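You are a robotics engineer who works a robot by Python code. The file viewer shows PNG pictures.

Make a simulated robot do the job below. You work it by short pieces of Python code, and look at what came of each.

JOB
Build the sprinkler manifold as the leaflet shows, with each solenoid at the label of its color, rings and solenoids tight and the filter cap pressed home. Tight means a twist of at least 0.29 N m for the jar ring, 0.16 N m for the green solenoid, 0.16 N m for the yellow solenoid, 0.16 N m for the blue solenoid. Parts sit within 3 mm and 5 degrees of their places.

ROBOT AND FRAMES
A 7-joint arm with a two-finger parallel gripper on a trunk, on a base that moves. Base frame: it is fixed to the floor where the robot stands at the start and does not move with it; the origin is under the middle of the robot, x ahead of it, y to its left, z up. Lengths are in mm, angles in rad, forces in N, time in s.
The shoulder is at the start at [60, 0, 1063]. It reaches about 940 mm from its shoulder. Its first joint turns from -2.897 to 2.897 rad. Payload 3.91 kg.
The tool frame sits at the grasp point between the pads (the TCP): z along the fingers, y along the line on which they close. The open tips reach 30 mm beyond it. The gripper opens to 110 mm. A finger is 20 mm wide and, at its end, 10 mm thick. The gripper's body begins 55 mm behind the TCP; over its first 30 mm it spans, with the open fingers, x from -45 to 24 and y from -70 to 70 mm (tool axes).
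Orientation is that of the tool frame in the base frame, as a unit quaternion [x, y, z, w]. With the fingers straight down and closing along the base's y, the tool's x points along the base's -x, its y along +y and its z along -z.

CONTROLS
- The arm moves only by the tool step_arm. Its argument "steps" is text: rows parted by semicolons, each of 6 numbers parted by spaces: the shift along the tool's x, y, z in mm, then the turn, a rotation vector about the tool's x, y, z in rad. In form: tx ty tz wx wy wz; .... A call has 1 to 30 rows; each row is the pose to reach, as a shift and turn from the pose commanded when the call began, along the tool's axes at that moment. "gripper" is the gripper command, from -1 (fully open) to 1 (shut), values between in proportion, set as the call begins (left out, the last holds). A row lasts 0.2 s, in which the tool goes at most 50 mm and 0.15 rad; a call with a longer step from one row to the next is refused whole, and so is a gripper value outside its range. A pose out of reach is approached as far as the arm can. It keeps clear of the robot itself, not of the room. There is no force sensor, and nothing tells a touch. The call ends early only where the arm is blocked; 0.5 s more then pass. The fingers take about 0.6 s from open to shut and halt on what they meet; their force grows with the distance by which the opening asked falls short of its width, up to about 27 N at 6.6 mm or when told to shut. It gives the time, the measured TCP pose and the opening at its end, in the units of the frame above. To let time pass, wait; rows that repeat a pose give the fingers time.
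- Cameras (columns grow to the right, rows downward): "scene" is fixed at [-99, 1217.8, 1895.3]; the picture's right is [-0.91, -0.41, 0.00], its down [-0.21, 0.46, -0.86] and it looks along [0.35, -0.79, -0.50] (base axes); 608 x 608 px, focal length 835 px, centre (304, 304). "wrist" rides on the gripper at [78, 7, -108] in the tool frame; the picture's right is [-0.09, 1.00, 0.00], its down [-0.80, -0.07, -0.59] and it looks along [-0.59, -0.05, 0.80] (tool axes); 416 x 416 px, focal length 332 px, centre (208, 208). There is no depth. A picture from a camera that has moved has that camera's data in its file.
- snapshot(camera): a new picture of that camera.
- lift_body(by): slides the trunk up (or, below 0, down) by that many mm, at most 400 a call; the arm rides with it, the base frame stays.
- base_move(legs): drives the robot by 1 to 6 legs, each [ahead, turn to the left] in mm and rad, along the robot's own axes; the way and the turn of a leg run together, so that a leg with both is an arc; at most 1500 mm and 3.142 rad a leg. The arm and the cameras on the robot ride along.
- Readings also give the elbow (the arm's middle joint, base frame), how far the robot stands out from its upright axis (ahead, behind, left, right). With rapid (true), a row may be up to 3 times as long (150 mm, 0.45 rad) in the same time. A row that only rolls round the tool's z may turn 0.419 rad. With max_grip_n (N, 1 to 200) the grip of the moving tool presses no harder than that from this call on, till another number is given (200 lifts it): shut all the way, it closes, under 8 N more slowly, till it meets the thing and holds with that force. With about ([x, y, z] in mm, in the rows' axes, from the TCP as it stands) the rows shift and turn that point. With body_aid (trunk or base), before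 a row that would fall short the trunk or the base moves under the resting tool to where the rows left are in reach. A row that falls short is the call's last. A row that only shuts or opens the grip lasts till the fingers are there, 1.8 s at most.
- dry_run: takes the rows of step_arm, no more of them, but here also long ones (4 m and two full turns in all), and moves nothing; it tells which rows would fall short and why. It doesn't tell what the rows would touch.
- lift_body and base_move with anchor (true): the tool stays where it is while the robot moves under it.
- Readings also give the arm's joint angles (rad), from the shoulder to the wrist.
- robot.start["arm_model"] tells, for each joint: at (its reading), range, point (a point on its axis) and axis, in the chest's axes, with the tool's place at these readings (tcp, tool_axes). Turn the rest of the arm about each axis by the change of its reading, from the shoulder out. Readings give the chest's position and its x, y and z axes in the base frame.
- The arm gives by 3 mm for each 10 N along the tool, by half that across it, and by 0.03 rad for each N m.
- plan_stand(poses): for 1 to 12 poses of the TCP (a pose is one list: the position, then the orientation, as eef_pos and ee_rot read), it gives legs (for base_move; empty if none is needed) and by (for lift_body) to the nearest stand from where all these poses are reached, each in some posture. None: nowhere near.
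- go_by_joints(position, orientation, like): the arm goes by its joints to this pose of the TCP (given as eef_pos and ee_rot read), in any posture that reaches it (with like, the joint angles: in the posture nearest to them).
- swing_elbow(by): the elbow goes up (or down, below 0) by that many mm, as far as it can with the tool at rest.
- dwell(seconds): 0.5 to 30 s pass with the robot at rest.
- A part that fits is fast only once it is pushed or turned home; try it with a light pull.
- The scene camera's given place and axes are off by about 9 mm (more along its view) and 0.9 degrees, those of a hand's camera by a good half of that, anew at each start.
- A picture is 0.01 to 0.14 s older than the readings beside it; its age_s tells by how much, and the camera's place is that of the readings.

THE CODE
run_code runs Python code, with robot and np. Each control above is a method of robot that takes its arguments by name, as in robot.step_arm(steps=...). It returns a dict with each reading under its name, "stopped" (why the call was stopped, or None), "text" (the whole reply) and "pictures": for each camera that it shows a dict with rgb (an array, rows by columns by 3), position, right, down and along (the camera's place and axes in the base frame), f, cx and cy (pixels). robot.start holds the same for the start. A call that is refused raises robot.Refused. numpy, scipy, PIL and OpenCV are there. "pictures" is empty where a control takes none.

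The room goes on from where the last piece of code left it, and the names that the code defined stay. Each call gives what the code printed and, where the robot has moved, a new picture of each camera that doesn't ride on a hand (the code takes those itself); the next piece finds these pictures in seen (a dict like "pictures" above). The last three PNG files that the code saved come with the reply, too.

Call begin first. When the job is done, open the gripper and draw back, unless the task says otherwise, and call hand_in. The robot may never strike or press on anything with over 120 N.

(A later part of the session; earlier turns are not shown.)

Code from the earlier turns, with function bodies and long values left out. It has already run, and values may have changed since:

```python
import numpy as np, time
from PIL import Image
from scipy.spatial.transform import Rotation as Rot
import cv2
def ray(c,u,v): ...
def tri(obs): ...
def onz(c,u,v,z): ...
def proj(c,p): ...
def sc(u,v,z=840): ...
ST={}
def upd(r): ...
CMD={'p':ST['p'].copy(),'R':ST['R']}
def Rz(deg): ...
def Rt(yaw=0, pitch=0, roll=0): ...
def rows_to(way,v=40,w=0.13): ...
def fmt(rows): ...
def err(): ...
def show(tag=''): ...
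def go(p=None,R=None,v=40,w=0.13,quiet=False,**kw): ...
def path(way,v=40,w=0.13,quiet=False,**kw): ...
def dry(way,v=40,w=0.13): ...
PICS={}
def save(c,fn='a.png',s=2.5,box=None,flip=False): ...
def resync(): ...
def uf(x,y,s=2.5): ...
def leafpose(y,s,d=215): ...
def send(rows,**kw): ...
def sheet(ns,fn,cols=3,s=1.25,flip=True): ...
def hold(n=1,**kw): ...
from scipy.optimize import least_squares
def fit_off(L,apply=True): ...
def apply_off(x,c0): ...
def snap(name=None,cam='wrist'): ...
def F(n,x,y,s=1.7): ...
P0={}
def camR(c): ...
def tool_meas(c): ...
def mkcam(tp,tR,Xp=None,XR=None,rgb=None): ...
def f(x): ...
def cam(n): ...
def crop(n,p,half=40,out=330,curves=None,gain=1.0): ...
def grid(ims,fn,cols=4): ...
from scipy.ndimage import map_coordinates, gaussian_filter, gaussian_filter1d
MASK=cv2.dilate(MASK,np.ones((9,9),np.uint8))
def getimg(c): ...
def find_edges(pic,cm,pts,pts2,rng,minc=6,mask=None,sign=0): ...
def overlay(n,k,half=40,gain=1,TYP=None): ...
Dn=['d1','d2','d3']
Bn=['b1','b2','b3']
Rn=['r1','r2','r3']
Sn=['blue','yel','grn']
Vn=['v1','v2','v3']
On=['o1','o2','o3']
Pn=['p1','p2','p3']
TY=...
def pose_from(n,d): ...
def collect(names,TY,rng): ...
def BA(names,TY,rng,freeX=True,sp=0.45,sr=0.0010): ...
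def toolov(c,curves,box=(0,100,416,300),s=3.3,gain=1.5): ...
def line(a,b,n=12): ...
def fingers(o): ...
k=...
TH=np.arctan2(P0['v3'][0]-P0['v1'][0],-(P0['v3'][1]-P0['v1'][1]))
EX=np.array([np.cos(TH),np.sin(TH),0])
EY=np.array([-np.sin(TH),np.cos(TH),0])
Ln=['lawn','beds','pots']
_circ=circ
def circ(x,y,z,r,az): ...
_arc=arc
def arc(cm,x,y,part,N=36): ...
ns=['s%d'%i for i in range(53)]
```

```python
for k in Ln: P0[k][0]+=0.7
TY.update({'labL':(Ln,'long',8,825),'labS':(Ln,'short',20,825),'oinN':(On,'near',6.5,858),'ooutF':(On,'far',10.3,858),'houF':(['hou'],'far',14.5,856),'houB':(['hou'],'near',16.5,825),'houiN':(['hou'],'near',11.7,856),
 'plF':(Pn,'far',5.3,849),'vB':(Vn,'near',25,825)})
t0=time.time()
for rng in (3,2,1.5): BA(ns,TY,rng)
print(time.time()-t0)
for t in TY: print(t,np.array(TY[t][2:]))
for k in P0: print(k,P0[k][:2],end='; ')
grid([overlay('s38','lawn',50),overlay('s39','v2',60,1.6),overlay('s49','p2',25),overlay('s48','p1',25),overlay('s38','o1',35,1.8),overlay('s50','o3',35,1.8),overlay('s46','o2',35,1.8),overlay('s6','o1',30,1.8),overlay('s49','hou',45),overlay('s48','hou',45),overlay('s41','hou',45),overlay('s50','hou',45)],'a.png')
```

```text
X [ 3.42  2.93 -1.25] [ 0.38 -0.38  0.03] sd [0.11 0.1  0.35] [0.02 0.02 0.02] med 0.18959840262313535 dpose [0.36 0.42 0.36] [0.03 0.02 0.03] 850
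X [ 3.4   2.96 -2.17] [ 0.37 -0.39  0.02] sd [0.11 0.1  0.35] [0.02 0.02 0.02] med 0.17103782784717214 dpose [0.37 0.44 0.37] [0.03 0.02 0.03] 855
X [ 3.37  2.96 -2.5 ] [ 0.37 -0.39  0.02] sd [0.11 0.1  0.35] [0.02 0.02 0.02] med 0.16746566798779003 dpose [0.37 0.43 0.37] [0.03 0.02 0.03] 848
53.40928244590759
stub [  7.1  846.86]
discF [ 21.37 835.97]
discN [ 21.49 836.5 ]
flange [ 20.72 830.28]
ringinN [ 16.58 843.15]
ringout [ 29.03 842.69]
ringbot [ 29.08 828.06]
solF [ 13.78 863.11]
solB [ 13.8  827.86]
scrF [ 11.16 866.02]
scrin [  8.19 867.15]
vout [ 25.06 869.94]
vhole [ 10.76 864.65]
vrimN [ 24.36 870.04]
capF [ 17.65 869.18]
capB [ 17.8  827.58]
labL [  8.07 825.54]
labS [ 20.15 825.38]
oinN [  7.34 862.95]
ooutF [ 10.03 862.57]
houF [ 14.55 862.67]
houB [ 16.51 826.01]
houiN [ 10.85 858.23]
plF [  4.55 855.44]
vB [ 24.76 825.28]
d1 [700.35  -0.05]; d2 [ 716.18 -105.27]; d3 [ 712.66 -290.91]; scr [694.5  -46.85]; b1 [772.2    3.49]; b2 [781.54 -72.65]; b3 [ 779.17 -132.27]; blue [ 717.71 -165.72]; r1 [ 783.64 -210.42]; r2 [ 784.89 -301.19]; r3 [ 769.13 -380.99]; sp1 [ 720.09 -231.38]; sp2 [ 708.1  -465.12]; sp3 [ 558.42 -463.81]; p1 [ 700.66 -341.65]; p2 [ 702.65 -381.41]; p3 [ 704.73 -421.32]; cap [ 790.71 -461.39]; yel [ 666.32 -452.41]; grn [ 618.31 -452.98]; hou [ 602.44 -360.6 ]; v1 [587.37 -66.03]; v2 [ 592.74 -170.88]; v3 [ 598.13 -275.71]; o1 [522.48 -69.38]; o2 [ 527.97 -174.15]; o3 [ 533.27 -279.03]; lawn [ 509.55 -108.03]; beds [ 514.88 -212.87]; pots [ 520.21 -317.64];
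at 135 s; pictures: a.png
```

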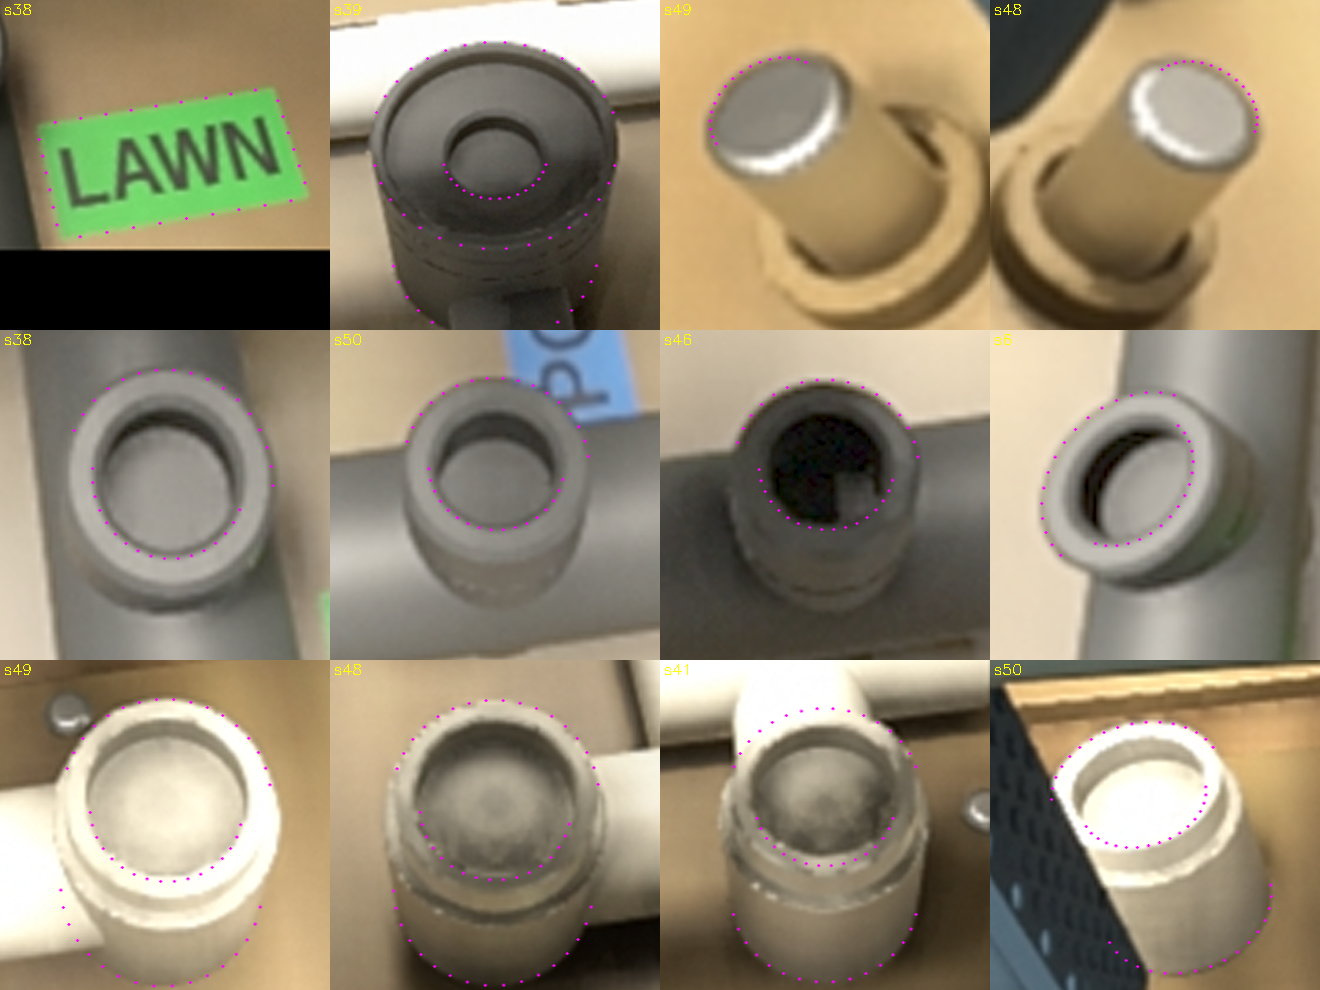

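```python
TY['houF']=(['hou'],'far',14.3,861);TY['houiN']=(['hou'],'near',11.7,861)
for rng in (2,1.5): BA(ns,TY,rng)
for t in TY: print(t,np.array(TY[t][2:]),end='; ')
print(P0['hou'])
def gradimg(c):
    if 'gr' not in c:
        L=[np.log(im+12) for im in getimg(c)]
        c['gr']=[(cv2.Sobel(l,cv2.CV_32F,1,0,ksize=3)/8,cv2.Sobel(l,cv2.CV_32F,0,1,ksize=3)/8) for l in L]
    return c['gr']
def rzmap(keys,names,rr,zz,maxd=260,mask=MASK,ctr=None):
    E=np.zeros((len(zz),len(rr)));W=np.zeros_like(E)
    az=np.arange(24)*2*np.pi/24
    Rg,Zg,Ag=np.meshgrid(rr,zz,az)
    for n in names:
        cm=cam(n)
        for k in keys:
            x,y=P0[k][:2] if ctr is None else ctr
            p=np.array([x,y,zz.mean()])
            if np.linalg.norm(p-cm['position'])>maxd or (p-cm['position'])@cm['along']<60: continue
            u,v=proj(cm,p)
            if not(15<u<400 and 15<v<400) or mask[int(v),int(u)]: continue
            P=np.stack([x+Rg*np.cos(Ag),y+Rg*np.sin(Ag),Zg],-1);P2=np.stack([x+Rg*np.cos(Ag+.02),y+Rg*np.sin(Ag+.02),Zg],-1)
            q=proj(cm,P);t=proj(cm,P2)-q;t/=np.linalg.norm(t,axis=-1,keepdims=True)
            co=[q[...,1]-.5,q[...,0]-.5];m=0
            for gx,gy in gradimg(PICS[n]): m=m+(map_coordinates(gx,co,order=1)*t[...,1]-map_coordinates(gy,co,order=1)*t[...,0])**2
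            ok=1-map_coordinates(mask,co,order=0,cval=1)
            E+=(np.minimum(np.sqrt(m),0.25)*ok).sum(-1);W+=ok.sum(-1)
    return E/np.maximum(W,1)
def plotmaps(items,fn,sc=9):
    ims=[]
    for name,E,rr,zz in items:
        im=cv2.applyColorMap((255*(E-E.min())/(E.max()-E.min())).astype(np.uint8)[::-1],cv2.COLORMAP_INFERNO)[...,::-1]
        st=rr[1]-rr[0];im=cv2.resize(np.ascontiguousarray(im),None,fx=sc*st,fy=sc*st,interpolation=cv2.INTER_LINEAR)
        for r_ in range(int(np.ceil(rr[0])),int(rr[-1])+1):
            if r_%5==0: x=int((r_-rr[0]+st/2)*sc);im[::6,x]=255;cv2.putText(im,str(r_),(x-8,im.shape[0]-4),0,0.4,(0,255,0),1)
        for z_ in range(int(np.ceil(zz[0])),int(zz[-1])+1):
            if z_%5==0: y=min(int((zz[-1]-z_+st/2)*sc),im.shape[0]-1);im[y,::6]=255;cv2.putText(im,str(z_),(0,y+4),0,0.4,(0,255,0),1)
        cv2.putText(im,name,(40,14),0,0.5,(0,255,255),1);ims.append(im)
    h=max(i.shape[0] for i in ims);Image.fromarray(np.concatenate([np.pad(i,((0,h-i.shape[0]),(0,6),(0,0))) for i in ims],1)).save(fn)
def mk(name,keys,r0,r1,z0,z1,**kw):
    rr=np.arange(r0,r1,0.25);zz=np.arange(z0,z1,0.25);return (name,rzmap(keys,ns,rr,zz,**kw),rr,zz)
plotmaps([mk('valve',Vn,5,29,840,876,maxd=230),mk('port',On,2,16,840,876,maxd=200),mk('hou',['hou'],7,21,840,876,maxd=240),mk('plunger',Pn,2,13,822,862)],'a.png',sc=18)
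plotmaps([mk('diaph',Dn,3,24,822,860),mk('bonnet',Bn,8,24,822,860),mk('ring',Rn,12,32,822,860),mk('spring',['sp1'],3,14,822,860)],'b.png',sc=18)
```

```text
X [ 3.37  2.98 -2.6 ] [ 0.37 -0.39  0.02] sd [0.11 0.1  0.35] [0.02 0.02 0.02] med 0.16821101842253353 dpose [0.37 0.44 0.37] [0.02 0.02 0.03] 849
X [ 3.35  2.99 -2.65] [ 0.37 -0.4   0.02] sd [0.1  0.1  0.35] [0.02 0.02 0.02] med 0.1644053233917259 dpose [0.37 0.43 0.37] [0.02 0.02 0.03] 844
stub [  7.11 847.02]; discF [ 21.37 836.13]; discN [ 21.48 836.63]; flange [ 20.72 830.43]; ringinN [ 16.56 843.3 ]; ringout [ 29.03 842.85]; ringbot [ 29.08 828.23]; solF [ 13.78 863.27]; solB [ 13.8 828. ]; scrF [ 11.16 866.17]; scrin [  8.18 867.29]; vout [ 25.06 870.07]; vhole [ 10.75 864.79]; vrimN [ 24.35 870.17]; capF [ 17.65 869.34]; capB [ 17.8  827.74]; labL [  8.07 825.62]; labS [ 20.15 825.54]; oinN [  7.33 863.1 ]; ooutF [  9.93 862.92]; houF [ 14.58 862.84]; houB [ 16.3  824.61]; houiN [ 11.65 863.03]; plF [  4.54 855.62]; vB [ 24.76 825.43]; [ 602.49 -360.48  855.84]
at 135 s; pictures: a.png, b.png
```

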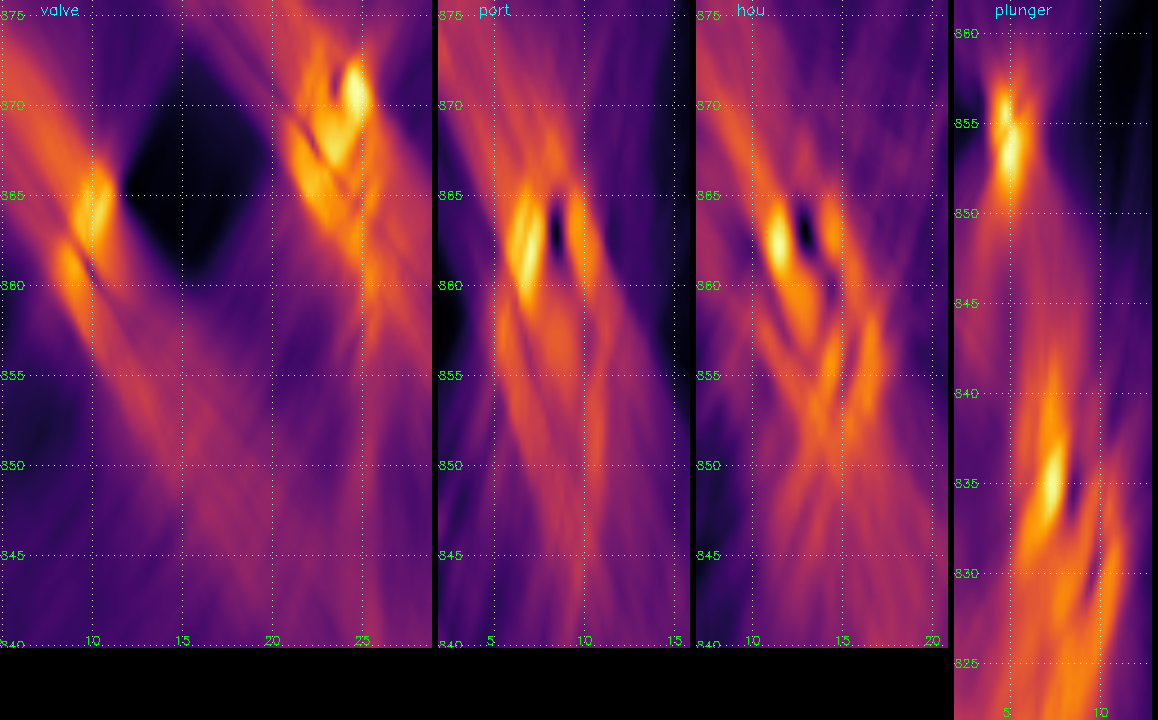

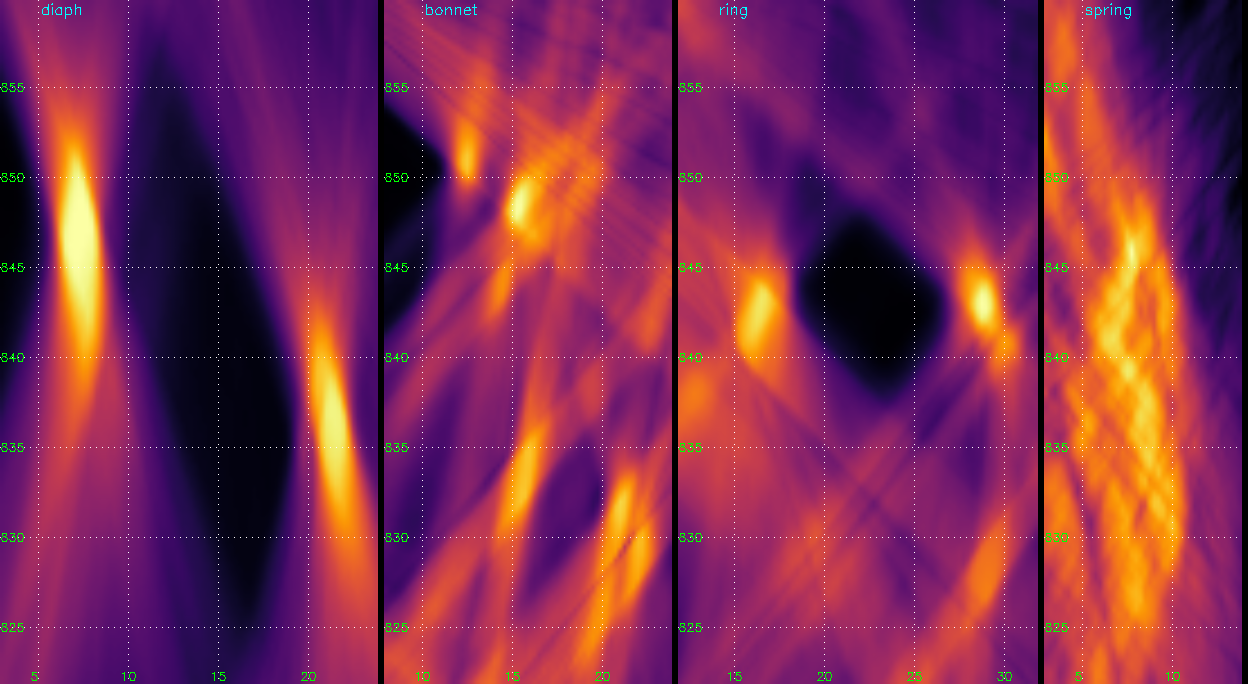

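```python
import pickle
GONE=set();HELD=[]   # HELD: list of (r,z0,z1) cylinders in the tool frame
def hull_mask(m,pts,ct):
    q=proj(ct,pts);cv2.fillConvexPoly(m,cv2.convexHull(np.round(q).astype(np.int32)),1)
def hand_mask(o,held=None):
    ct=mkcam(np.zeros(3),Rot.identity());m=np.zeros((416,416),np.uint8)
    cv2.fillPoly(m,[np.array([[0,276],[416,254],[416,416],[0,416]])],1)
    for sg in (1,-1):
        for (t,z0,z1) in [(11,5,31),(22,-55,16)]:
            hull_mask(m,np.array([[x,sg*(o/2+y),z] for x in(-11,11) for y in(0,t) for z in(z0,z1)]),ct)
    az=np.linspace(0,6.28,24)
    for (r,z0,z1) in (HELD if held is None else held): hull_mask(m,np.r_[_circ(0,0,z0,r,az),_circ(0,0,z1,r,az)],ct)
    return cv2.dilate(m,np.ones((9,9),np.uint8))
SKIP={'plF','vB','houB'}
def locate(c,verbose=False,extra=None):
    tp,tR=tool_meas(c)[:2];d=np.zeros(6);mask=hand_mask(c['open']);c['mask']=mask
    for rng in (2.5,1.5):
        cm=mkcam(tp+d[:3],Rot.from_rotvec(d[3:])*tR);P=[];E=[];N=[];used=[]
        for t,(mem,part,r,z) in TY.items():
            if t in SKIP: continue
            for k in mem:
                if k in GONE or (t,k) in GONE: continue
                x,y=P0[k][:2];az=arc(cm,x,y,part);pts=circ(x,y,z,r,az)
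                if ((pts-cm['position'])@cm['along']).min()<50: continue
                e,nn,ok=find_edges(c,cm,pts,circ(x,y,z,r,az+0.02),rng,mask=mask,minc=5)
                if ok.sum()>=5: P.append(pts[ok]);E.append(e[ok]);N.append(nn[ok]);used.append(k)
        if not P: c['bp'],c['bR']=tp,tR;c['sd']=np.ones(3)*.45;c['n']=0;return tp,tR
        P,E,N=map(np.concatenate,(P,E,N))
        def f(d):
            r=((proj(mkcam(tp+d[:3],Rot.from_rotvec(d[3:])*tR),P)-E)*N).sum(1)/0.4
            return np.r_[d[:3]/0.45,d[3:]/0.0007,np.sign(r)*np.sqrt(np.log1p(r*r))*0.7]
        s=least_squares(f,d,x_scale=[1,1,1,.003,.003,.003]);d=s.x
    c['bp'],c['bR']=tp+d[:3],Rot.from_rotvec(d[3:])*tR;c['sd']=np.sqrt(np.diag(np.linalg.inv(s.jac.T@s.jac)))[:3];c['n']=len(P)
    if verbose: print('  loc',c['bp'],'d',d[:3],'sd',c['sd'],'n',len(P),'med %.2f'%(np.median(np.abs(s.fun[6:]))/.7*.4))
    return c['bp'],c['bR']
def where(name='last',verbose=False):
    c=snap(name);p,R=locate(c,verbose);return p,R
go([700,0,950],Rt(0));go([700,0,900],v=15);hold(2)
prev=None
for d in [(0,0,0),(0,0,-5),(0,0,-5),(.5,0,0),(.5,0,0),(.5,0,0),(-.5,0,0),(-.5,0,0),(-.5,0,0),(0,.5,0),(0,.5,0),(0,.5,0),(0,-.5,0),(0,-.5,0),(0,-.5,0),(0,0,-1),(0,0,-1),(0,0,1),(0,0,1)]:
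    go(CMD['p']+d,quiet=True);hold(1);p,R=where()
    print(d,'true-cmd',p-CMD['p'],'moved',None if prev is None else p-prev,np.degrees((R*CMD['R'].inv()).as_rotvec()),PICS['last']['sd'],PICS['last']['n'],ST['q'][:3]);prev=p
Image.fromarray(toolov(PICS['last'],fingers(109.7),box=(0,0,416,280),s=3)).save('a.png')
```

```text
t=138.2 p [700.9  -0.2 949.6] e [ 0.9 -0.2 -0.4] rot [-0.34  0.23  0.34] open 109.7 q [-0.26  0.59  0.27  1.72 -0.2   0.86  0.6 ]
 t=139.4 p [699.6  -0.8 900.6] e [-0.4 -0.8  0.6] rot [-0.34  0.11  0.11] open 109.7 q [-0.28  0.67  0.24  1.75 -0.23  0.75  0.62]
(0, 0, 0) true-cmd [ 0.4  -0.3   0.48] moved None [-0.32  0.1   0.11] [0.13 0.08 0.21] 125 [-0.28  0.67  0.24]
(0, 0, -5) true-cmd [ 0.6 -0.3  2.4] moved [ 0.2   0.   -3.07] [-0.6   0.03  0.07] [0.14 0.08 0.22] 118 [-0.29  0.68  0.24]
(0, 0, -5) true-cmd [ 0.75 -0.89  6.48] moved [ 0.15 -0.59 -0.92] [-1.31 -0.07 -0.1 ] [0.12 0.08 0.18] 124 [-0.3   0.68  0.23]
(0.5, 0, 0) true-cmd [ 0.11 -0.83  6.13] moved [-0.14  0.06 -0.35] [-1.49 -0.22 -0.08] [0.12 0.08 0.19] 124 [-0.3   0.68  0.22]
(0.5, 0, 0) true-cmd [ 0.18 -1.08  6.56] moved [ 0.57 -0.25  0.44] [-1.37  0.03 -0.1 ] [0.12 0.08 0.19] 124 [-0.3   0.68  0.23]
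(0.5, 0, 0) true-cmd [ 0.06 -1.14  6.21] moved [ 0.38 -0.06 -0.35] [-1.6   0.02 -0.19] [0.13 0.08 0.19] 120 [-0.3   0.68  0.22]
(-0.5, 0, 0) true-cmd [ 0.13 -1.34  6.19] moved [-0.42 -0.21 -0.02] [-1.56 -0.05 -0.1 ] [0.12 0.08 0.18] 122 [-0.3   0.68  0.22]
(-0.5, 0, 0) true-cmd [ 0.63 -1.33  6.19] moved [-0.    0.01  0.  ] [-1.56 -0.06 -0.1 ] [0.12 0.08 0.18] 120 [-0.3   0.68  0.22]
(-0.5, 0, 0) true-cmd [ 0.88 -1.3   6.2 ] moved [-0.25  0.02  0.01] [-1.56 -0.08 -0.07] [0.12 0.08 0.19] 122 [-0.3   0.68  0.22]
(0, 0.5, 0) true-cmd [ 0.71 -1.61  6.37] moved [-0.17  0.19  0.17] [-1.47 -0.13 -0.02] [0.13 0.08 0.19] 123 [-0.3   0.68  0.23]
(0, 0.5, 0) true-cmd [ 0.39 -1.09  6.44] moved [-0.32  1.02  0.07] [-1.39 -0.2   0.05] [0.14 0.08 0.22] 119 [-0.3   0.68  0.23]
(0, 0.5, 0) true-cmd [ 0.41 -0.98  6.25] moved [ 0.02  0.62 -0.19] [-1.56 -0.26  0.02] [0.15 0.09 0.24] 117 [-0.3   0.68  0.22]
(0, -0.5, 0) true-cmd [ 0.54 -0.53  6.46] moved [ 0.12 -0.06  0.21] [-1.38 -0.15  0.04] [0.14 0.08 0.23] 117 [-0.3   0.68  0.23]
(0, -0.5, 0) true-cmd [ 0.88 -0.77  5.93] moved [ 0.34 -0.74 -0.53] [-1.52 -0.11 -0.03] [0.13 0.08 0.2 ] 124 [-0.3   0.68  0.22]
(0, -0.5, 0) true-cmd [ 0.93 -0.26  5.83] moved [ 0.05  0.01 -0.1 ] [-1.58 -0.11 -0.04] [0.12 0.08 0.2 ] 124 [-0.3   0.68  0.22]
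(0, 0, -1) true-cmd [ 0.34 -1.44  7.18] moved [-0.59 -1.18  0.35] [-1.61 -0.21 -0.05] [0.13 0.08 0.19] 122 [-0.3   0.68  0.22]
(0, 0, -1) true-cmd [ 0.55 -1.48  7.77] moved [ 0.2  -0.05 -0.41] [-1.69 -0.25  0.01] [0.13 0.08 0.19] 122 [-0.3   0.68  0.22]
(0, 0, 1) true-cmd [ 0.61 -0.88  6.83] moved [0.06 0.61 0.06] [-1.59 -0.26  0.02] [0.14 0.09 0.21] 123 [-0.3   0.68  0.22]
(0, 0, 1) true-cmd [ 0.74 -0.77  5.88] moved [0.14 0.1  0.05] [-1.4  -0.21  0.  ] [0.13 0.08 0.22] 124 [-0.3   0.68  0.22]
at 154 s; pictures: scene, a.png
```

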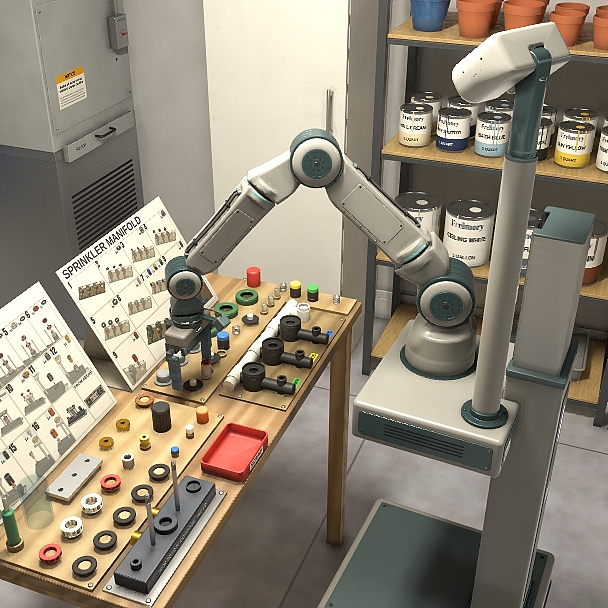

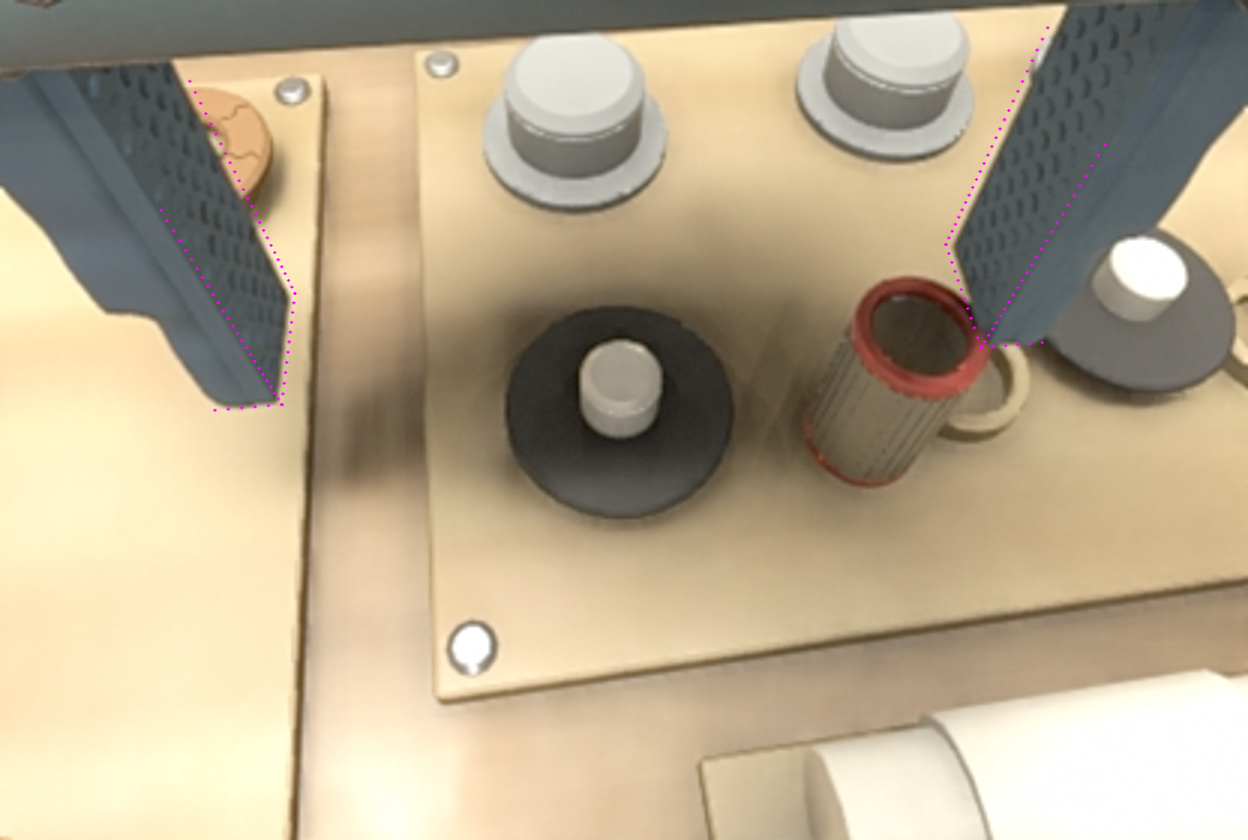

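```python
go(CMD['p']+[0,0,12],v=3);go([700,0,950],v=15);hold(2)
p,R=where('chk',True);print(p-CMD['p'],np.degrees((R*CMD['R'].inv()).as_rotvec()))
go([690,-47,940]);hold(2);where('chk2',True)
grid([overlay('chk','scr',50),overlay('chk2','scr',50),overlay('chk2','d1',50),overlay('chk2','d2',50)],'a.png')
```

```text
t=154.9 p [700.4  -1.1 901.5] e [ 0.4 -1.1 -0.5] rot [-0.23  0.   -0.11] open 109.7 q [-0.28  0.67  0.24  1.76 -0.22  0.75  0.62]
 t=156.2 p [701.   -0.8 950. ] e [ 1.  -0.8  0. ] rot [-0.11 -0.11 -0.11] open 109.7 q [-0.27  0.59  0.26  1.73 -0.19  0.85  0.59]
  loc [702.19  -0.54 949.56] d [-0.53  0.32  0.09] sd [0.12 0.1  0.2 ] n 170 med 0.20
[ 2.19 -0.54 -0.44] [-0.09  0.   -0.06]
 t=157.5 p [692.3 -48.1 940.9] e [ 2.3 -1.1  0.9] rot [ 0.11 -0.23  0.  ] open 109.7 q [-0.16  0.55  0.28  1.84 -0.21  0.78  0.53]
  loc [692.18 -48.05 941.18] d [ 0.33  0.37 -0.13] sd [0.11 0.09 0.15] n 200 med 0.15
at 158 s; pictures: scene, a.png
```

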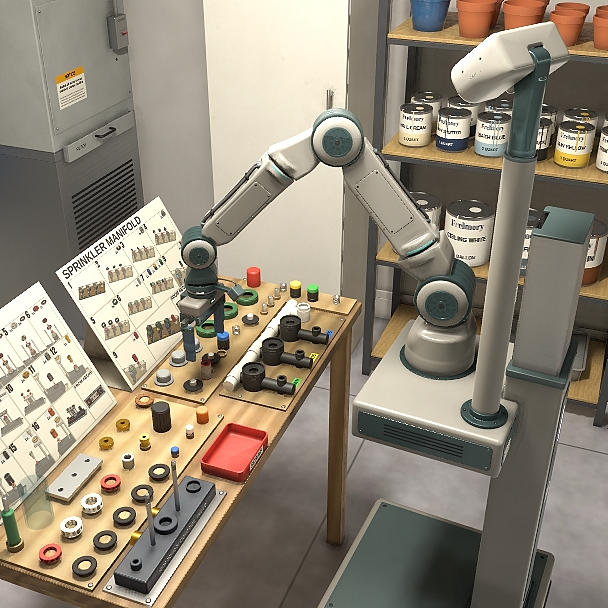

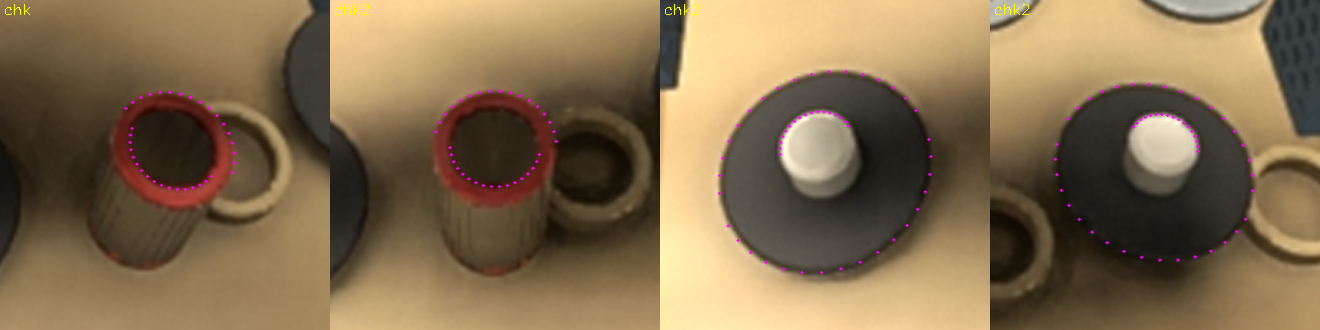

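```python
GONE|={'scr'}
OBJ={}
def setobj(k,xy,*cyl): OBJ[k]=[(xy[0],xy[1],r,z) for r,z in cyl]
for k in Dn: setobj(k,P0[k],(21.6,837.5),(7.2,847.5))
for k in Bn: setobj(k,P0[k],(21.6,832),(15.5,851.2))
for k in Rn: setobj(k,P0[k],(30,843.6))
for k in Sn: setobj(k,P0[k],(14.2,864))
for k in Pn: setobj(k,P0[k],(5.2,856),(11,834.5))
for k in ['sp1','sp2','sp3']: setobj(k,P0[k],(10.5,847))
for k in Vn: setobj(k,P0[k],(25.2,870.4))
for k in On: setobj(k,P0[k],(10.5,863.2))
setobj('scr',P0['scr'],(11.2,867.5));setobj('cap',P0['cap'],(18,870.5));setobj('hou',P0['hou'],(14.7,863.2),(16.8,856.5))
# wooden rings, pipe and outlets
wr=[tri([(cam('s8'),)+F('s8',452,407)[1:],(cam('s24'),)+F('s24',213,194,1.15)[1:]]),tri([(cam('s9'),)+F('s9',324,415)[1:],(cam('s15'),)+F('s15',223,137,1.15)[1:]])];print(wr)
setobj('wr1',wr[0][0],(14,835));setobj('wr2',wr[1][0],(14,835))
pe=[tri([(cam('s0'),)+F('s0',275,403)[1:],(cam('s23'),)+F('s23',307,95,1.15)[1:]])];print(pe)
OBJ['pipe']=[(*(np.r_[P0['v2'][:2],0]+EX*44+EY*t)[:2],16,859) for t in np.arange(-222,150,5)]
for k,v in zip(On,Vn): OBJ['out'+k]=[(*(np.r_[P0[v][:2],0]-EX*t)[:2],13,854) for t in np.arange(20,80,4)]
OBJ['houarm']=[(*(np.r_[P0['hou'][:2],0]+EX*t)[:2],12,855) for t in np.arange(10,40,4)]
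def boxpts(x0,x1,y0,y1,z0,z1,d=2.5):
    g=[np.linspace(a,b,max(2,int((b-a)/d)+1)) for a,b in((x0,x1),(y0,y1),(z0,z1))]
    P=np.stack(np.meshgrid(*g),-1).reshape(-1,3)
    on=(np.isclose(P[:,0],x0)|np.isclose(P[:,0],x1)|np.isclose(P[:,1],y0)|np.isclose(P[:,1],y1)|np.isclose(P[:,2],z1));return P[on]
_FT=np.r_[boxpts(-10,10,0,10,26,30,2),boxpts(-10,10,0,14,16,26),boxpts(-11,11,0,22,-55,16,4)]
_BODY=np.r_[boxpts(-45,24,-70,70,-85,-55,8),boxpts(24,105,-25,40,-140,-95,10),boxpts(-55,55,-70,70,-200,-85,20)]
def handpts(o): return np.r_[_FT+[0,o/2,0],(_FT+[0,o/2,0])*[1,-1,1],_BODY]
def clearance(p,R,o,skip=(),H=None):
    W=R.apply(handpts(o) if H is None else H)+p;best=(W[:,2].min()-828.3,'board')
    d=((W[:,0]-(825-0.052*(W[:,1]+150)))*-0.85+(W[:,2]-825)*0.53).min()
    if d<best[0]: best=(d,'leaflet')
    W=W[W[:,2]<925]
    if len(W):
      for k,cs in OBJ.items():
        if k in skip: continue
        C=np.array(cs);C=C[np.hypot(C[:,0]-p[0],C[:,1]-p[1])<160]
        if not len(C): continue
        dr=np.hypot(W[:,0,None]-C[:,0],W[:,1,None]-C[:,1])-C[:,2];dz=W[:,2,None]-C[:,3]
        d=np.where((dr>0)&(dz>0),np.hypot(dr,dz),np.maximum(dr,dz)).min()
        if d<best[0]: best=(d,k)
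    return best
def check(rows,o,skip=(),lim=1.0,held=True):
    H=handpts(o);pa,Ra=CMD['p'],CMD['R'];worst=(99,'')
    for p,R in rows:
        n=max(1,int(np.linalg.norm(p-pa)/8),int((Ra.inv()*R).magnitude()/0.1))
        for i in range(1,n+1):
            pp=pa+(p-pa)*i/n;RR=Ra*Rot.from_rotvec((Ra.inv()*R).as_rotvec()*i/n)
            c=clearance(pp+BIAS,RR,o,skip,H)
            if c[0]<worst[0]: worst=c
        pa,Ra=p,R
    if worst[0]<lim: raise RuntimeError('clearance %.1f to %s'%worst)
    return worst
BIAS=np.zeros(3);SKP=set()
def gcmd(o): return float(np.clip(1-2*o/110,-1,1))
def go(p=None,R=None,v=40,w=0.13,quiet=False,o=None,skip=(),settle=0,lim=1.0,**kw):
    p=CMD['p'] if p is None else np.array(p,float)
    rows=rows_to([(p,R)],v,w);rows+=[rows[-1]]*settle
    for oo in {ST['open'],ST['open'] if o is None else o}: cl=check(rows,oo,set(skip)|SKP,lim)
    if o is not None: kw['gripper']=gcmd(o)
    r=send(rows,**kw)
    if not quiet: show('cl %.1f %s'%cl)
    return r
print(clearance(np.array([700,0,895.]),Rt(0),110),clearance(np.array([700,0,869.]),Rt(0),30))
go([700,0,940],o=32,settle=3);go([700,0,895],v=15,settle=2)
prev=None
for d in [(0,0,0),(0,0,-5),(0,0,-5),(.5,0,0),(.5,0,0),(.5,0,0),(-.5,0,0),(-.5,0,0),(-.5,0,0),(0,.5,0),(0,.5,0),(0,.5,0),(0,-.5,0),(0,-.5,0),(0,-.5,0),(0,0,-1),(0,0,-1),(0,0,1),(0,0,1)]:
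    go(CMD['p']+d,quiet=True,settle=1);p,R=where()
    print(d,'true-cmd',p-CMD['p'],'moved',None if prev is None else p-prev,np.degrees((R*CMD['R'].inv()).as_rotvec()),PICS['last']['sd'],PICS['last']['n'],ST['q'][:3]);prev=p
Image.fromarray(toolov(PICS['last'],fingers(ST['open']),box=(0,0,416,280),s=3)).save('a.png')
```

```text
[(array([703.45, -68.23, 832.2 ]), [0.0, 0.0]), (array([ 707.2 , -135.99,  833.83]), [0.29, 0.29])]
[(array([626.49, -25.79, 849.27]), [0.1, 0.1])]
(np.float64(-2.5), 'scr') (np.float64(-1.2747974278687675), 'scr')
cl 42.5 scr t=159.1 p [702.    0.1 940.4] e [2.  0.1 0.4] rot [-0.23  0.11  0.11] open 32.4 q [-0.25  0.61  0.28  1.73 -0.21  0.84  0.61]
cl 5.7 scr t=160.2 p [701.1  -0.2 895.3] e [ 1.1 -0.2  0.3] rot [-0.23  0.11  0.11] open 32.4 q [-0.27  0.68  0.25  1.76 -0.24  0.74  0.63]
(0, 0, 0) true-cmd [ 0.75 -0.03  0.4 ] moved None [-0.13  0.1   0.01] [0.13 0.09 0.18] 119 [-0.27  0.68  0.25]
(0, 0, -5) true-cmd [ 0.74  0.29 -0.22] moved [-0.01  0.32 -5.62] [-0.15  0.1   0.04] [0.13 0.09 0.18] 113 [-0.28  0.69  0.25]
(0, 0, -5) true-cmd [ 1.21 -0.62 -0.45] moved [ 0.47 -0.91 -5.23] [-0.11  0.08  0.08] [0.12 0.09 0.17] 110 [-0.28  0.7   0.24]
(0.5, 0, 0) true-cmd [ 0.37 -0.66 -0.2 ] moved [-0.33 -0.04  0.25] [-0.11  0.08  0.09] [0.13 0.09 0.18] 110 [-0.28  0.7   0.24]
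(0.5, 0, 0) true-cmd [-0.07 -0.65 -0.18] moved [0.05 0.01 0.02] [-0.11  0.08  0.09] [0.13 0.09 0.18] 110 [-0.28  0.7   0.24]
(0.5, 0, 0) true-cmd [ 0.4   0.01 -1.32] moved [ 0.97  0.66 -1.14] [-0.13  0.1   0.07] [0.14 0.09 0.19] 101 [-0.28  0.7   0.24]
(-0.5, 0, 0) true-cmd [ 0.84 -0.08 -1.15] moved [-0.07 -0.09  0.17] [-0.08  0.09  0.07] [0.14 0.09 0.18] 102 [-0.28  0.7   0.24]
(-0.5, 0, 0) true-cmd [ 1.06 -1.31 -1.55] moved [-0.27 -1.24 -0.4 ] [-0.18  0.06  0.02] [0.13 0.09 0.17] 109 [-0.28  0.7   0.24]
(-0.5, 0, 0) true-cmd [ 0.24 -0.6  -1.6 ] moved [-1.32  0.71 -0.05] [-0.15  0.09  0.08] [0.12 0.09 0.17] 107 [-0.28  0.7   0.24]
(0, 0.5, 0) true-cmd [ 0.39 -0.97 -0.86] moved [0.16 0.12 0.74] [-0.15  0.12  0.07] [0.14 0.09 0.18] 109 [-0.28  0.7   0.24]
(0, 0.5, 0) true-cmd [ 0.45 -1.45 -0.86] moved [ 0.05  0.02 -0.01] [-0.15  0.12  0.07] [0.13 0.09 0.18] 109 [-0.28  0.7   0.24]
(0, 0.5, 0) true-cmd [-0.04 -0.77 -0.82] moved [-0.49  1.18  0.04] [-0.11  0.08  0.07] [0.14 0.1  0.19] 102 [-0.28  0.7   0.24]
(0, -0.5, 0) true-cmd [ 0.07 -0.3  -0.06] moved [ 0.11 -0.03  0.76] [-0.12  0.11  0.07] [0.14 0.1  0.18] 106 [-0.28  0.7   0.24]
(0, -0.5, 0) true-cmd [ 0.47 -0.5   0.11] moved [ 0.4  -0.7   0.18] [-0.1   0.12  0.07] [0.13 0.09 0.18] 108 [-0.28  0.7   0.24]
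(0, -0.5, 0) true-cmd [ 0.01 -1.28 -0.26] moved [-0.46 -1.28 -0.38] [-0.1   0.05  0.08] [0.14 0.09 0.18] 110 [-0.28  0.7   0.24]
Traceback (most recent call last):
  File "code25", line 67, in <module>
    go(CMD['p']+d,quiet=True,settle=1);p,R=where()
    ~~^^^^^^^^^^^^^^^^^^^^^^^^^^^^^^^^
  File "code25", line 58, in go
    for oo in {ST['open'],ST['open'] if o is None else o}: cl=check(rows,oo,set(skip)|SKP,lim)
                                                              ~~~~~^^^^^^^^^^^^^^^^^^^^^^^^^^^
  File "code25", line 51, in check
    if worst[0]<lim: raise RuntimeError('clearance %.1f to %s'%worst)
                     ^^^^^^^^^^^^^^^^^^^^^^^^^^^^^^^^^^^^^^^^^^^^^^^^
RuntimeError: clearance 0.5 to scr
at 168 s; pictures: scene
```

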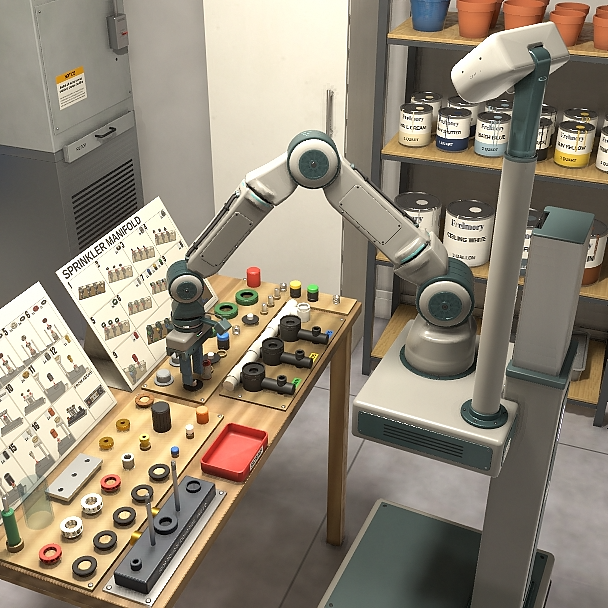

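```python
Image.fromarray(toolov(PICS['last'],fingers(ST['open']),box=(0,0,416,280),s=3)).save('a.png')
go([700,0,930],v=15,lim=0)
def yawtab(xy,z,o,skip,yaws=range(-90,91,30)):
    return ' '.join('%d:%.0f%s'%((y,)+clearance(np.r_[xy[:2],z],Rt(y),o,skip)) for y in yaws)
for k,z,o in [('d1',869,26),('d2',869,26),('d3',869,26),('sp1',864,32),('sp2',864,32),('sp3',864,32),('b1',866,42),('b2',866,42),('b3',866,42),('r1',860,72),('r2',860,72),('r3',860,72),('p1',872,22),('p2',872,22),('p3',872,22),('blue',872,40),('yel',872,40),('grn',872,40),('scr',878,34),('cap',875,48)]:
    print(k,yawtab(P0[k],z,o,{k}))
```

```text
cl 8.5 scr t=168.7 p [699.6  -0.3 929.9] e [-0.4 -0.3 -0.1] rot [-0.11  0.    0.11] open 32.4 q [-0.26  0.62  0.26  1.75 -0.21  0.81  0.61]
d1 -90:11board -60:11board -30:-0scr 0:1scr 30:6scr 60:11board 90:11board
d2 -90:8wr2 -60:4wr2 -30:4wr2 0:4wr2 30:4wr2 60:5wr1 90:8wr2
d3 -90:11board -60:11board -30:10p1 0:11p1 30:11board 60:11board 90:11board
sp1 -90:4r1 -60:4r1 -30:6board 0:6board 30:6board 60:6board 90:4r1
sp2 -90:-10yel -60:6board -30:6board 0:1p3 30:3p3 60:-10yel 90:-10yel
sp3 -90:6board -60:6board -30:6board 0:6board 30:6board 60:6board 90:6board
b1 -90:8board -60:8board -30:8board 0:8board 30:8board 60:8board 90:8board
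b2 -90:8board -60:8board -30:4b3 0:1b3 30:7b3 60:8board 90:8board
b3 -90:8board -60:8board -30:4b2 0:1b2 30:7b2 60:8board 90:8board
r1 -90:-2leaflet -60:-3sp1 -30:2board 0:2board 30:2board 60:1leaflet 90:-2leaflet
r2 -90:1d3 -60:2board -30:0r3 0:0r3 30:2board 60:2board 90:1d3
r3 -90:2board -60:2board -30:0r2 0:0r2 30:2board 60:2board 90:2board
p1 -90:5pipe -60:5pipe -30:5p2 0:2p2 30:2p2 60:5pipe 90:5pipe
p2 -90:6pipe -60:4pipe -30:5p1 0:2p1 30:2p1 60:5pipe 90:6pipe
p3 -90:7yel -60:2yel -30:1yel 0:2p2 30:2p2 60:14board 90:7yel
blue -90:11wr2 -60:13b3 -30:7wr2 0:7wr2 30:7wr2 60:7wr2 90:11wr2
yel -90:-8grn -60:-2grn -30:3p3 0:5pipe 30:5pipe 60:-1sp2 90:-8grn
grn -90:-8yel -60:-2yel -30:11pipe 0:12pipe 30:14board 60:-1yel 90:-8yel
scr -90:9pipe -60:9pipe -30:9d1 0:10d1 30:10d1 60:10pipe 90:9pipe
cap -90:17board -60:17board -30:17board 0:15r3 30:15r3 60:17board 90:17board
at 169 s; pictures: scene, a.png
```

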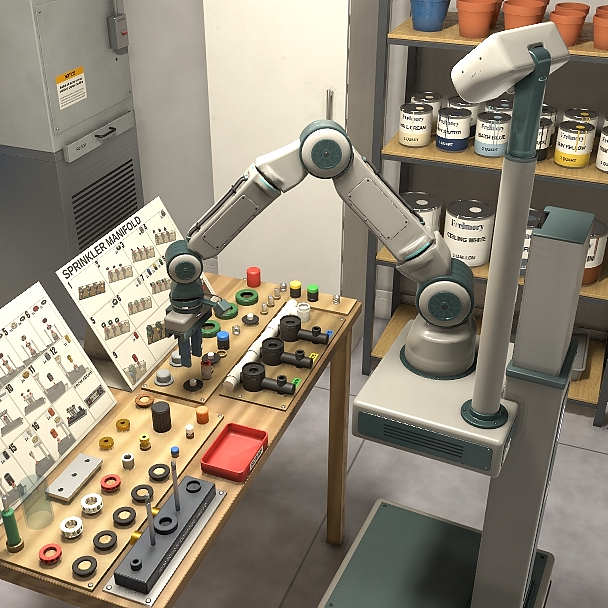

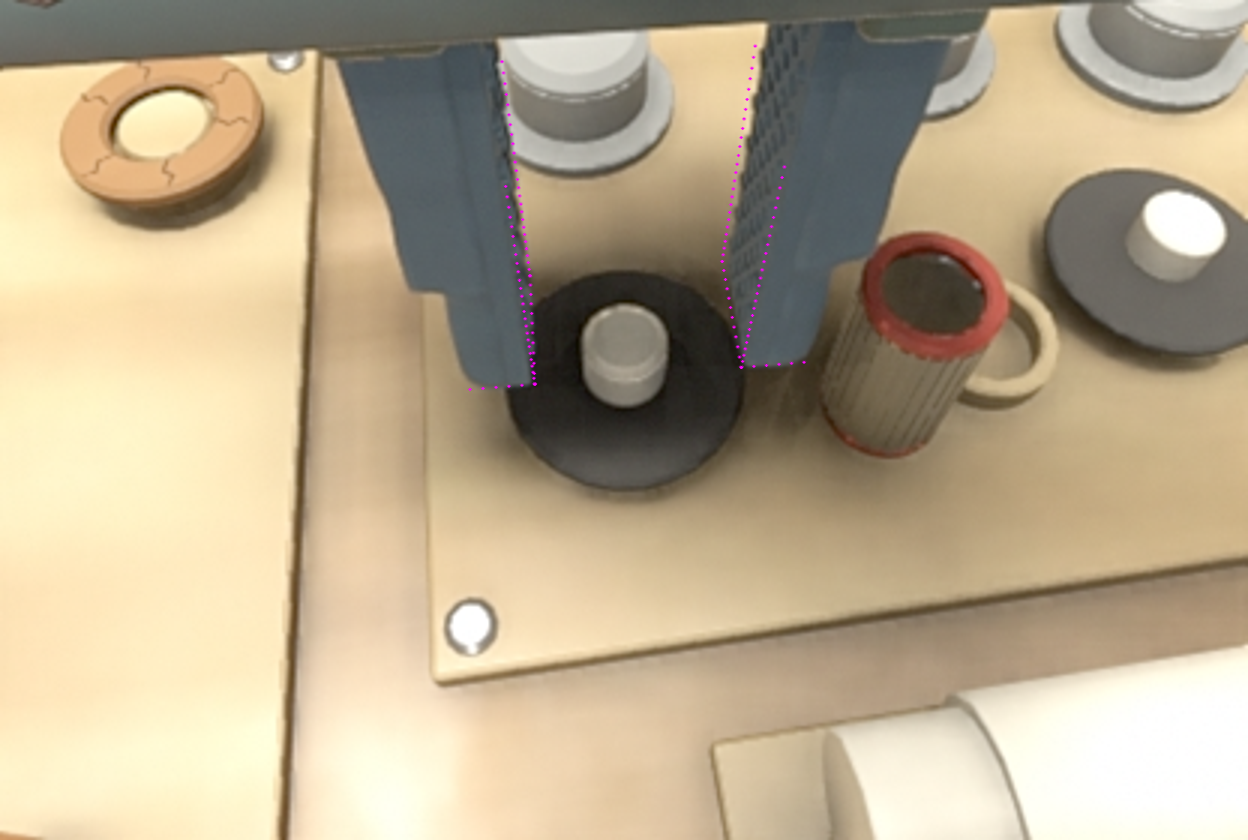

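```python
def servo(target,R=None,tol=0.4,tolz=0.7,n=8,skip=(),lim=0.5,verbose=True,name='last',gain=0.8,zfix=True):
    target=np.array(target,float);R=CMD['R'] if R is None else R
    for i in range(n+1):
        p,Rm=where(name);e=target-p;er=(R*Rm.inv()).as_rotvec()
        if (np.hypot(*e[:2])<tol and (abs(e[2])<tolz or not zfix)) or i==n: break
        if np.linalg.norm(e)>5: print('servo: large error',e);raise RuntimeError('servo')
        d=e*gain
        if not zfix: d[2]=0
        BIAS[:]=p-CMD['p']
        try: go(CMD['p']+d,Rot.from_rotvec(er*(0.6 if np.linalg.norm(er)>0.003 else 0))*CMD['R'],quiet=True,settle=1,skip=skip,lim=lim)
        finally: BIAS[:]=0
    if verbose: print('servo it',i,'true',p,'err',-e,'rot',np.degrees(-er),'true-cmd',p-CMD['p'],'n',PICS[name]['n'],'sd',PICS[name]['sd'])
    return p,Rm
def held_fit(c,feats,x0=(0,0,0),free=(0,1,2),rng=(3,2,1.5),verbose=True,tilt=False):
    # feats: (part,r,z in tool frame); fits shift (and tilt) of the part in the tool frame
    ct=mkcam(np.zeros(3),Rot.identity());mask=hand_mask(c['open'],held=[]);mask=cv2.erode(mask,np.ones((5,5),np.uint8))
    x=np.r_[np.array(x0,float),0,0];zc=np.mean([f[2] for f in feats]);xi=x.copy()
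    def pts(x,r,z,az): return Rot.from_rotvec([x[3],x[4],0]).apply(_circ(0,0,z-zc,r,az))+[0,0,zc]+x[:3]
    for g in rng:
        O=[]
        for part,r,z in feats:
            az=_arc(ct,0,0,part,60);e,nn,ok=find_edges(c,ct,pts(x,r,z,az),pts(x,r,z,az+.02),g,mask=mask,minc=4);O.append((r,z,az[ok],e[ok],nn[ok]))
        w=np.array([1/3 if i in free else 20 for i in range(3)]+[1/0.05 if tilt else 1e3]*2)
        def f(x):
            r=np.concatenate([((proj(ct,pts(x,r,z,az))-e)*nn).sum(1) for r,z,az,e,nn in O if len(az)])/0.4
            return np.r_[(x-xi)*w,np.sign(r)*np.sqrt(np.log1p(r*r))*0.7]
        s=least_squares(f,x,x_scale=[1,1,1,.03,.03]);x=s.x
    sd=np.sqrt(np.diag(np.linalg.inv(s.jac.T@s.jac)))
    if verbose: print('held shift',x[:3],'tilt',np.degrees(x[3:]),'sd',sd[:3],'n',[len(o[2]) for o in O],'med %.2f'%(np.median(np.abs(s.fun[5:]))/.7*.4))
    return x,[pts(x,r,z,_arc(ct,0,0,part,48)) for part,r,z in feats]
def wcurves(c,keys):
    cm=cam(c);out=[]
    for t,(mem,part,r,z) in TY.items():
        for k in keys:
            if k in mem: out.append(c['bR'].inv().apply(circ(*P0[k][:2],z,r,arc(cm,*P0[k][:2],part))-c['bp']))
    return out
def zoom(c,curves=(),fn=None,box=(110,70,300,250),s=5,gain=1.4):
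    im=toolov(c,curves,box=box,s=s,gain=gain)
    if fn: Image.fromarray(im).save(fn)
    return im
def approach(k,z,yaw,o,zhi=930,skip=None,dz=8):
    xy=P0[k][:2];skip={k} if skip is None else skip
    if CMD['p'][2]<zhi-1: go(np.r_[CMD['p'][:2],zhi],v=20,quiet=True)
    go(np.r_[xy,zhi],Rt(yaw),o=o,settle=2,quiet=True)
    go(np.r_[xy,z+dz+15],v=15,settle=1,quiet=True)
    servo(np.r_[xy,z+dz+15],Rt(yaw),tol=0.9,tolz=1.5,n=2)
    go(CMD['p']+[0,0,-15],v=6,settle=1,quiet=True)
    servo(np.r_[xy,z+dz],Rt(yaw),tol=0.7,tolz=1,n=3)
    go(CMD['p']+[0,0,-dz],v=4,settle=1,lim=-0.5)
    return servo(np.r_[xy,z],Rt(yaw),tol=0.5,tolz=0.6,lim=-0.5)
approach('d1',869.3,70,26)
zoom(PICS['last'],wcurves(PICS['last'],['d1']),'a.png')
```

```text
servo it 0 true [701.19  -0.07 891.94] err [ 0.83  0.   -0.36] rot [-0.23 -0.17  0.2 ] true-cmd [ 0.83  0.   -0.36] n 62 sd [0.12 0.14 0.28]
servo it 1 true [700.7   -0.1  877.72] err [ 0.34 -0.02  0.42] rot [-0.25 -0.12  0.06] true-cmd [ 0.78 -1.15  0.25] n 55 sd [0.13 0.11 0.21]
cl 1.9 d1 t=174.9 p [699.6  -1.2 869.4] e [-0.32 -2.25 -0.07] rot [-0.31 -0.23  0.23] open 26.6 q [-0.1   0.77  0.5   1.76 -0.53  0.74 -0.37]
servo it 5 true [700.33  -0.32 868.86] err [-0.03 -0.25 -0.44] rot [ 0.11  0.04 -0.34] true-cmd [ 0.52 -1.58 -0.13] n 50 sd [0.13 0.13 0.23]
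at 178 s; pictures: scene, a.png
```

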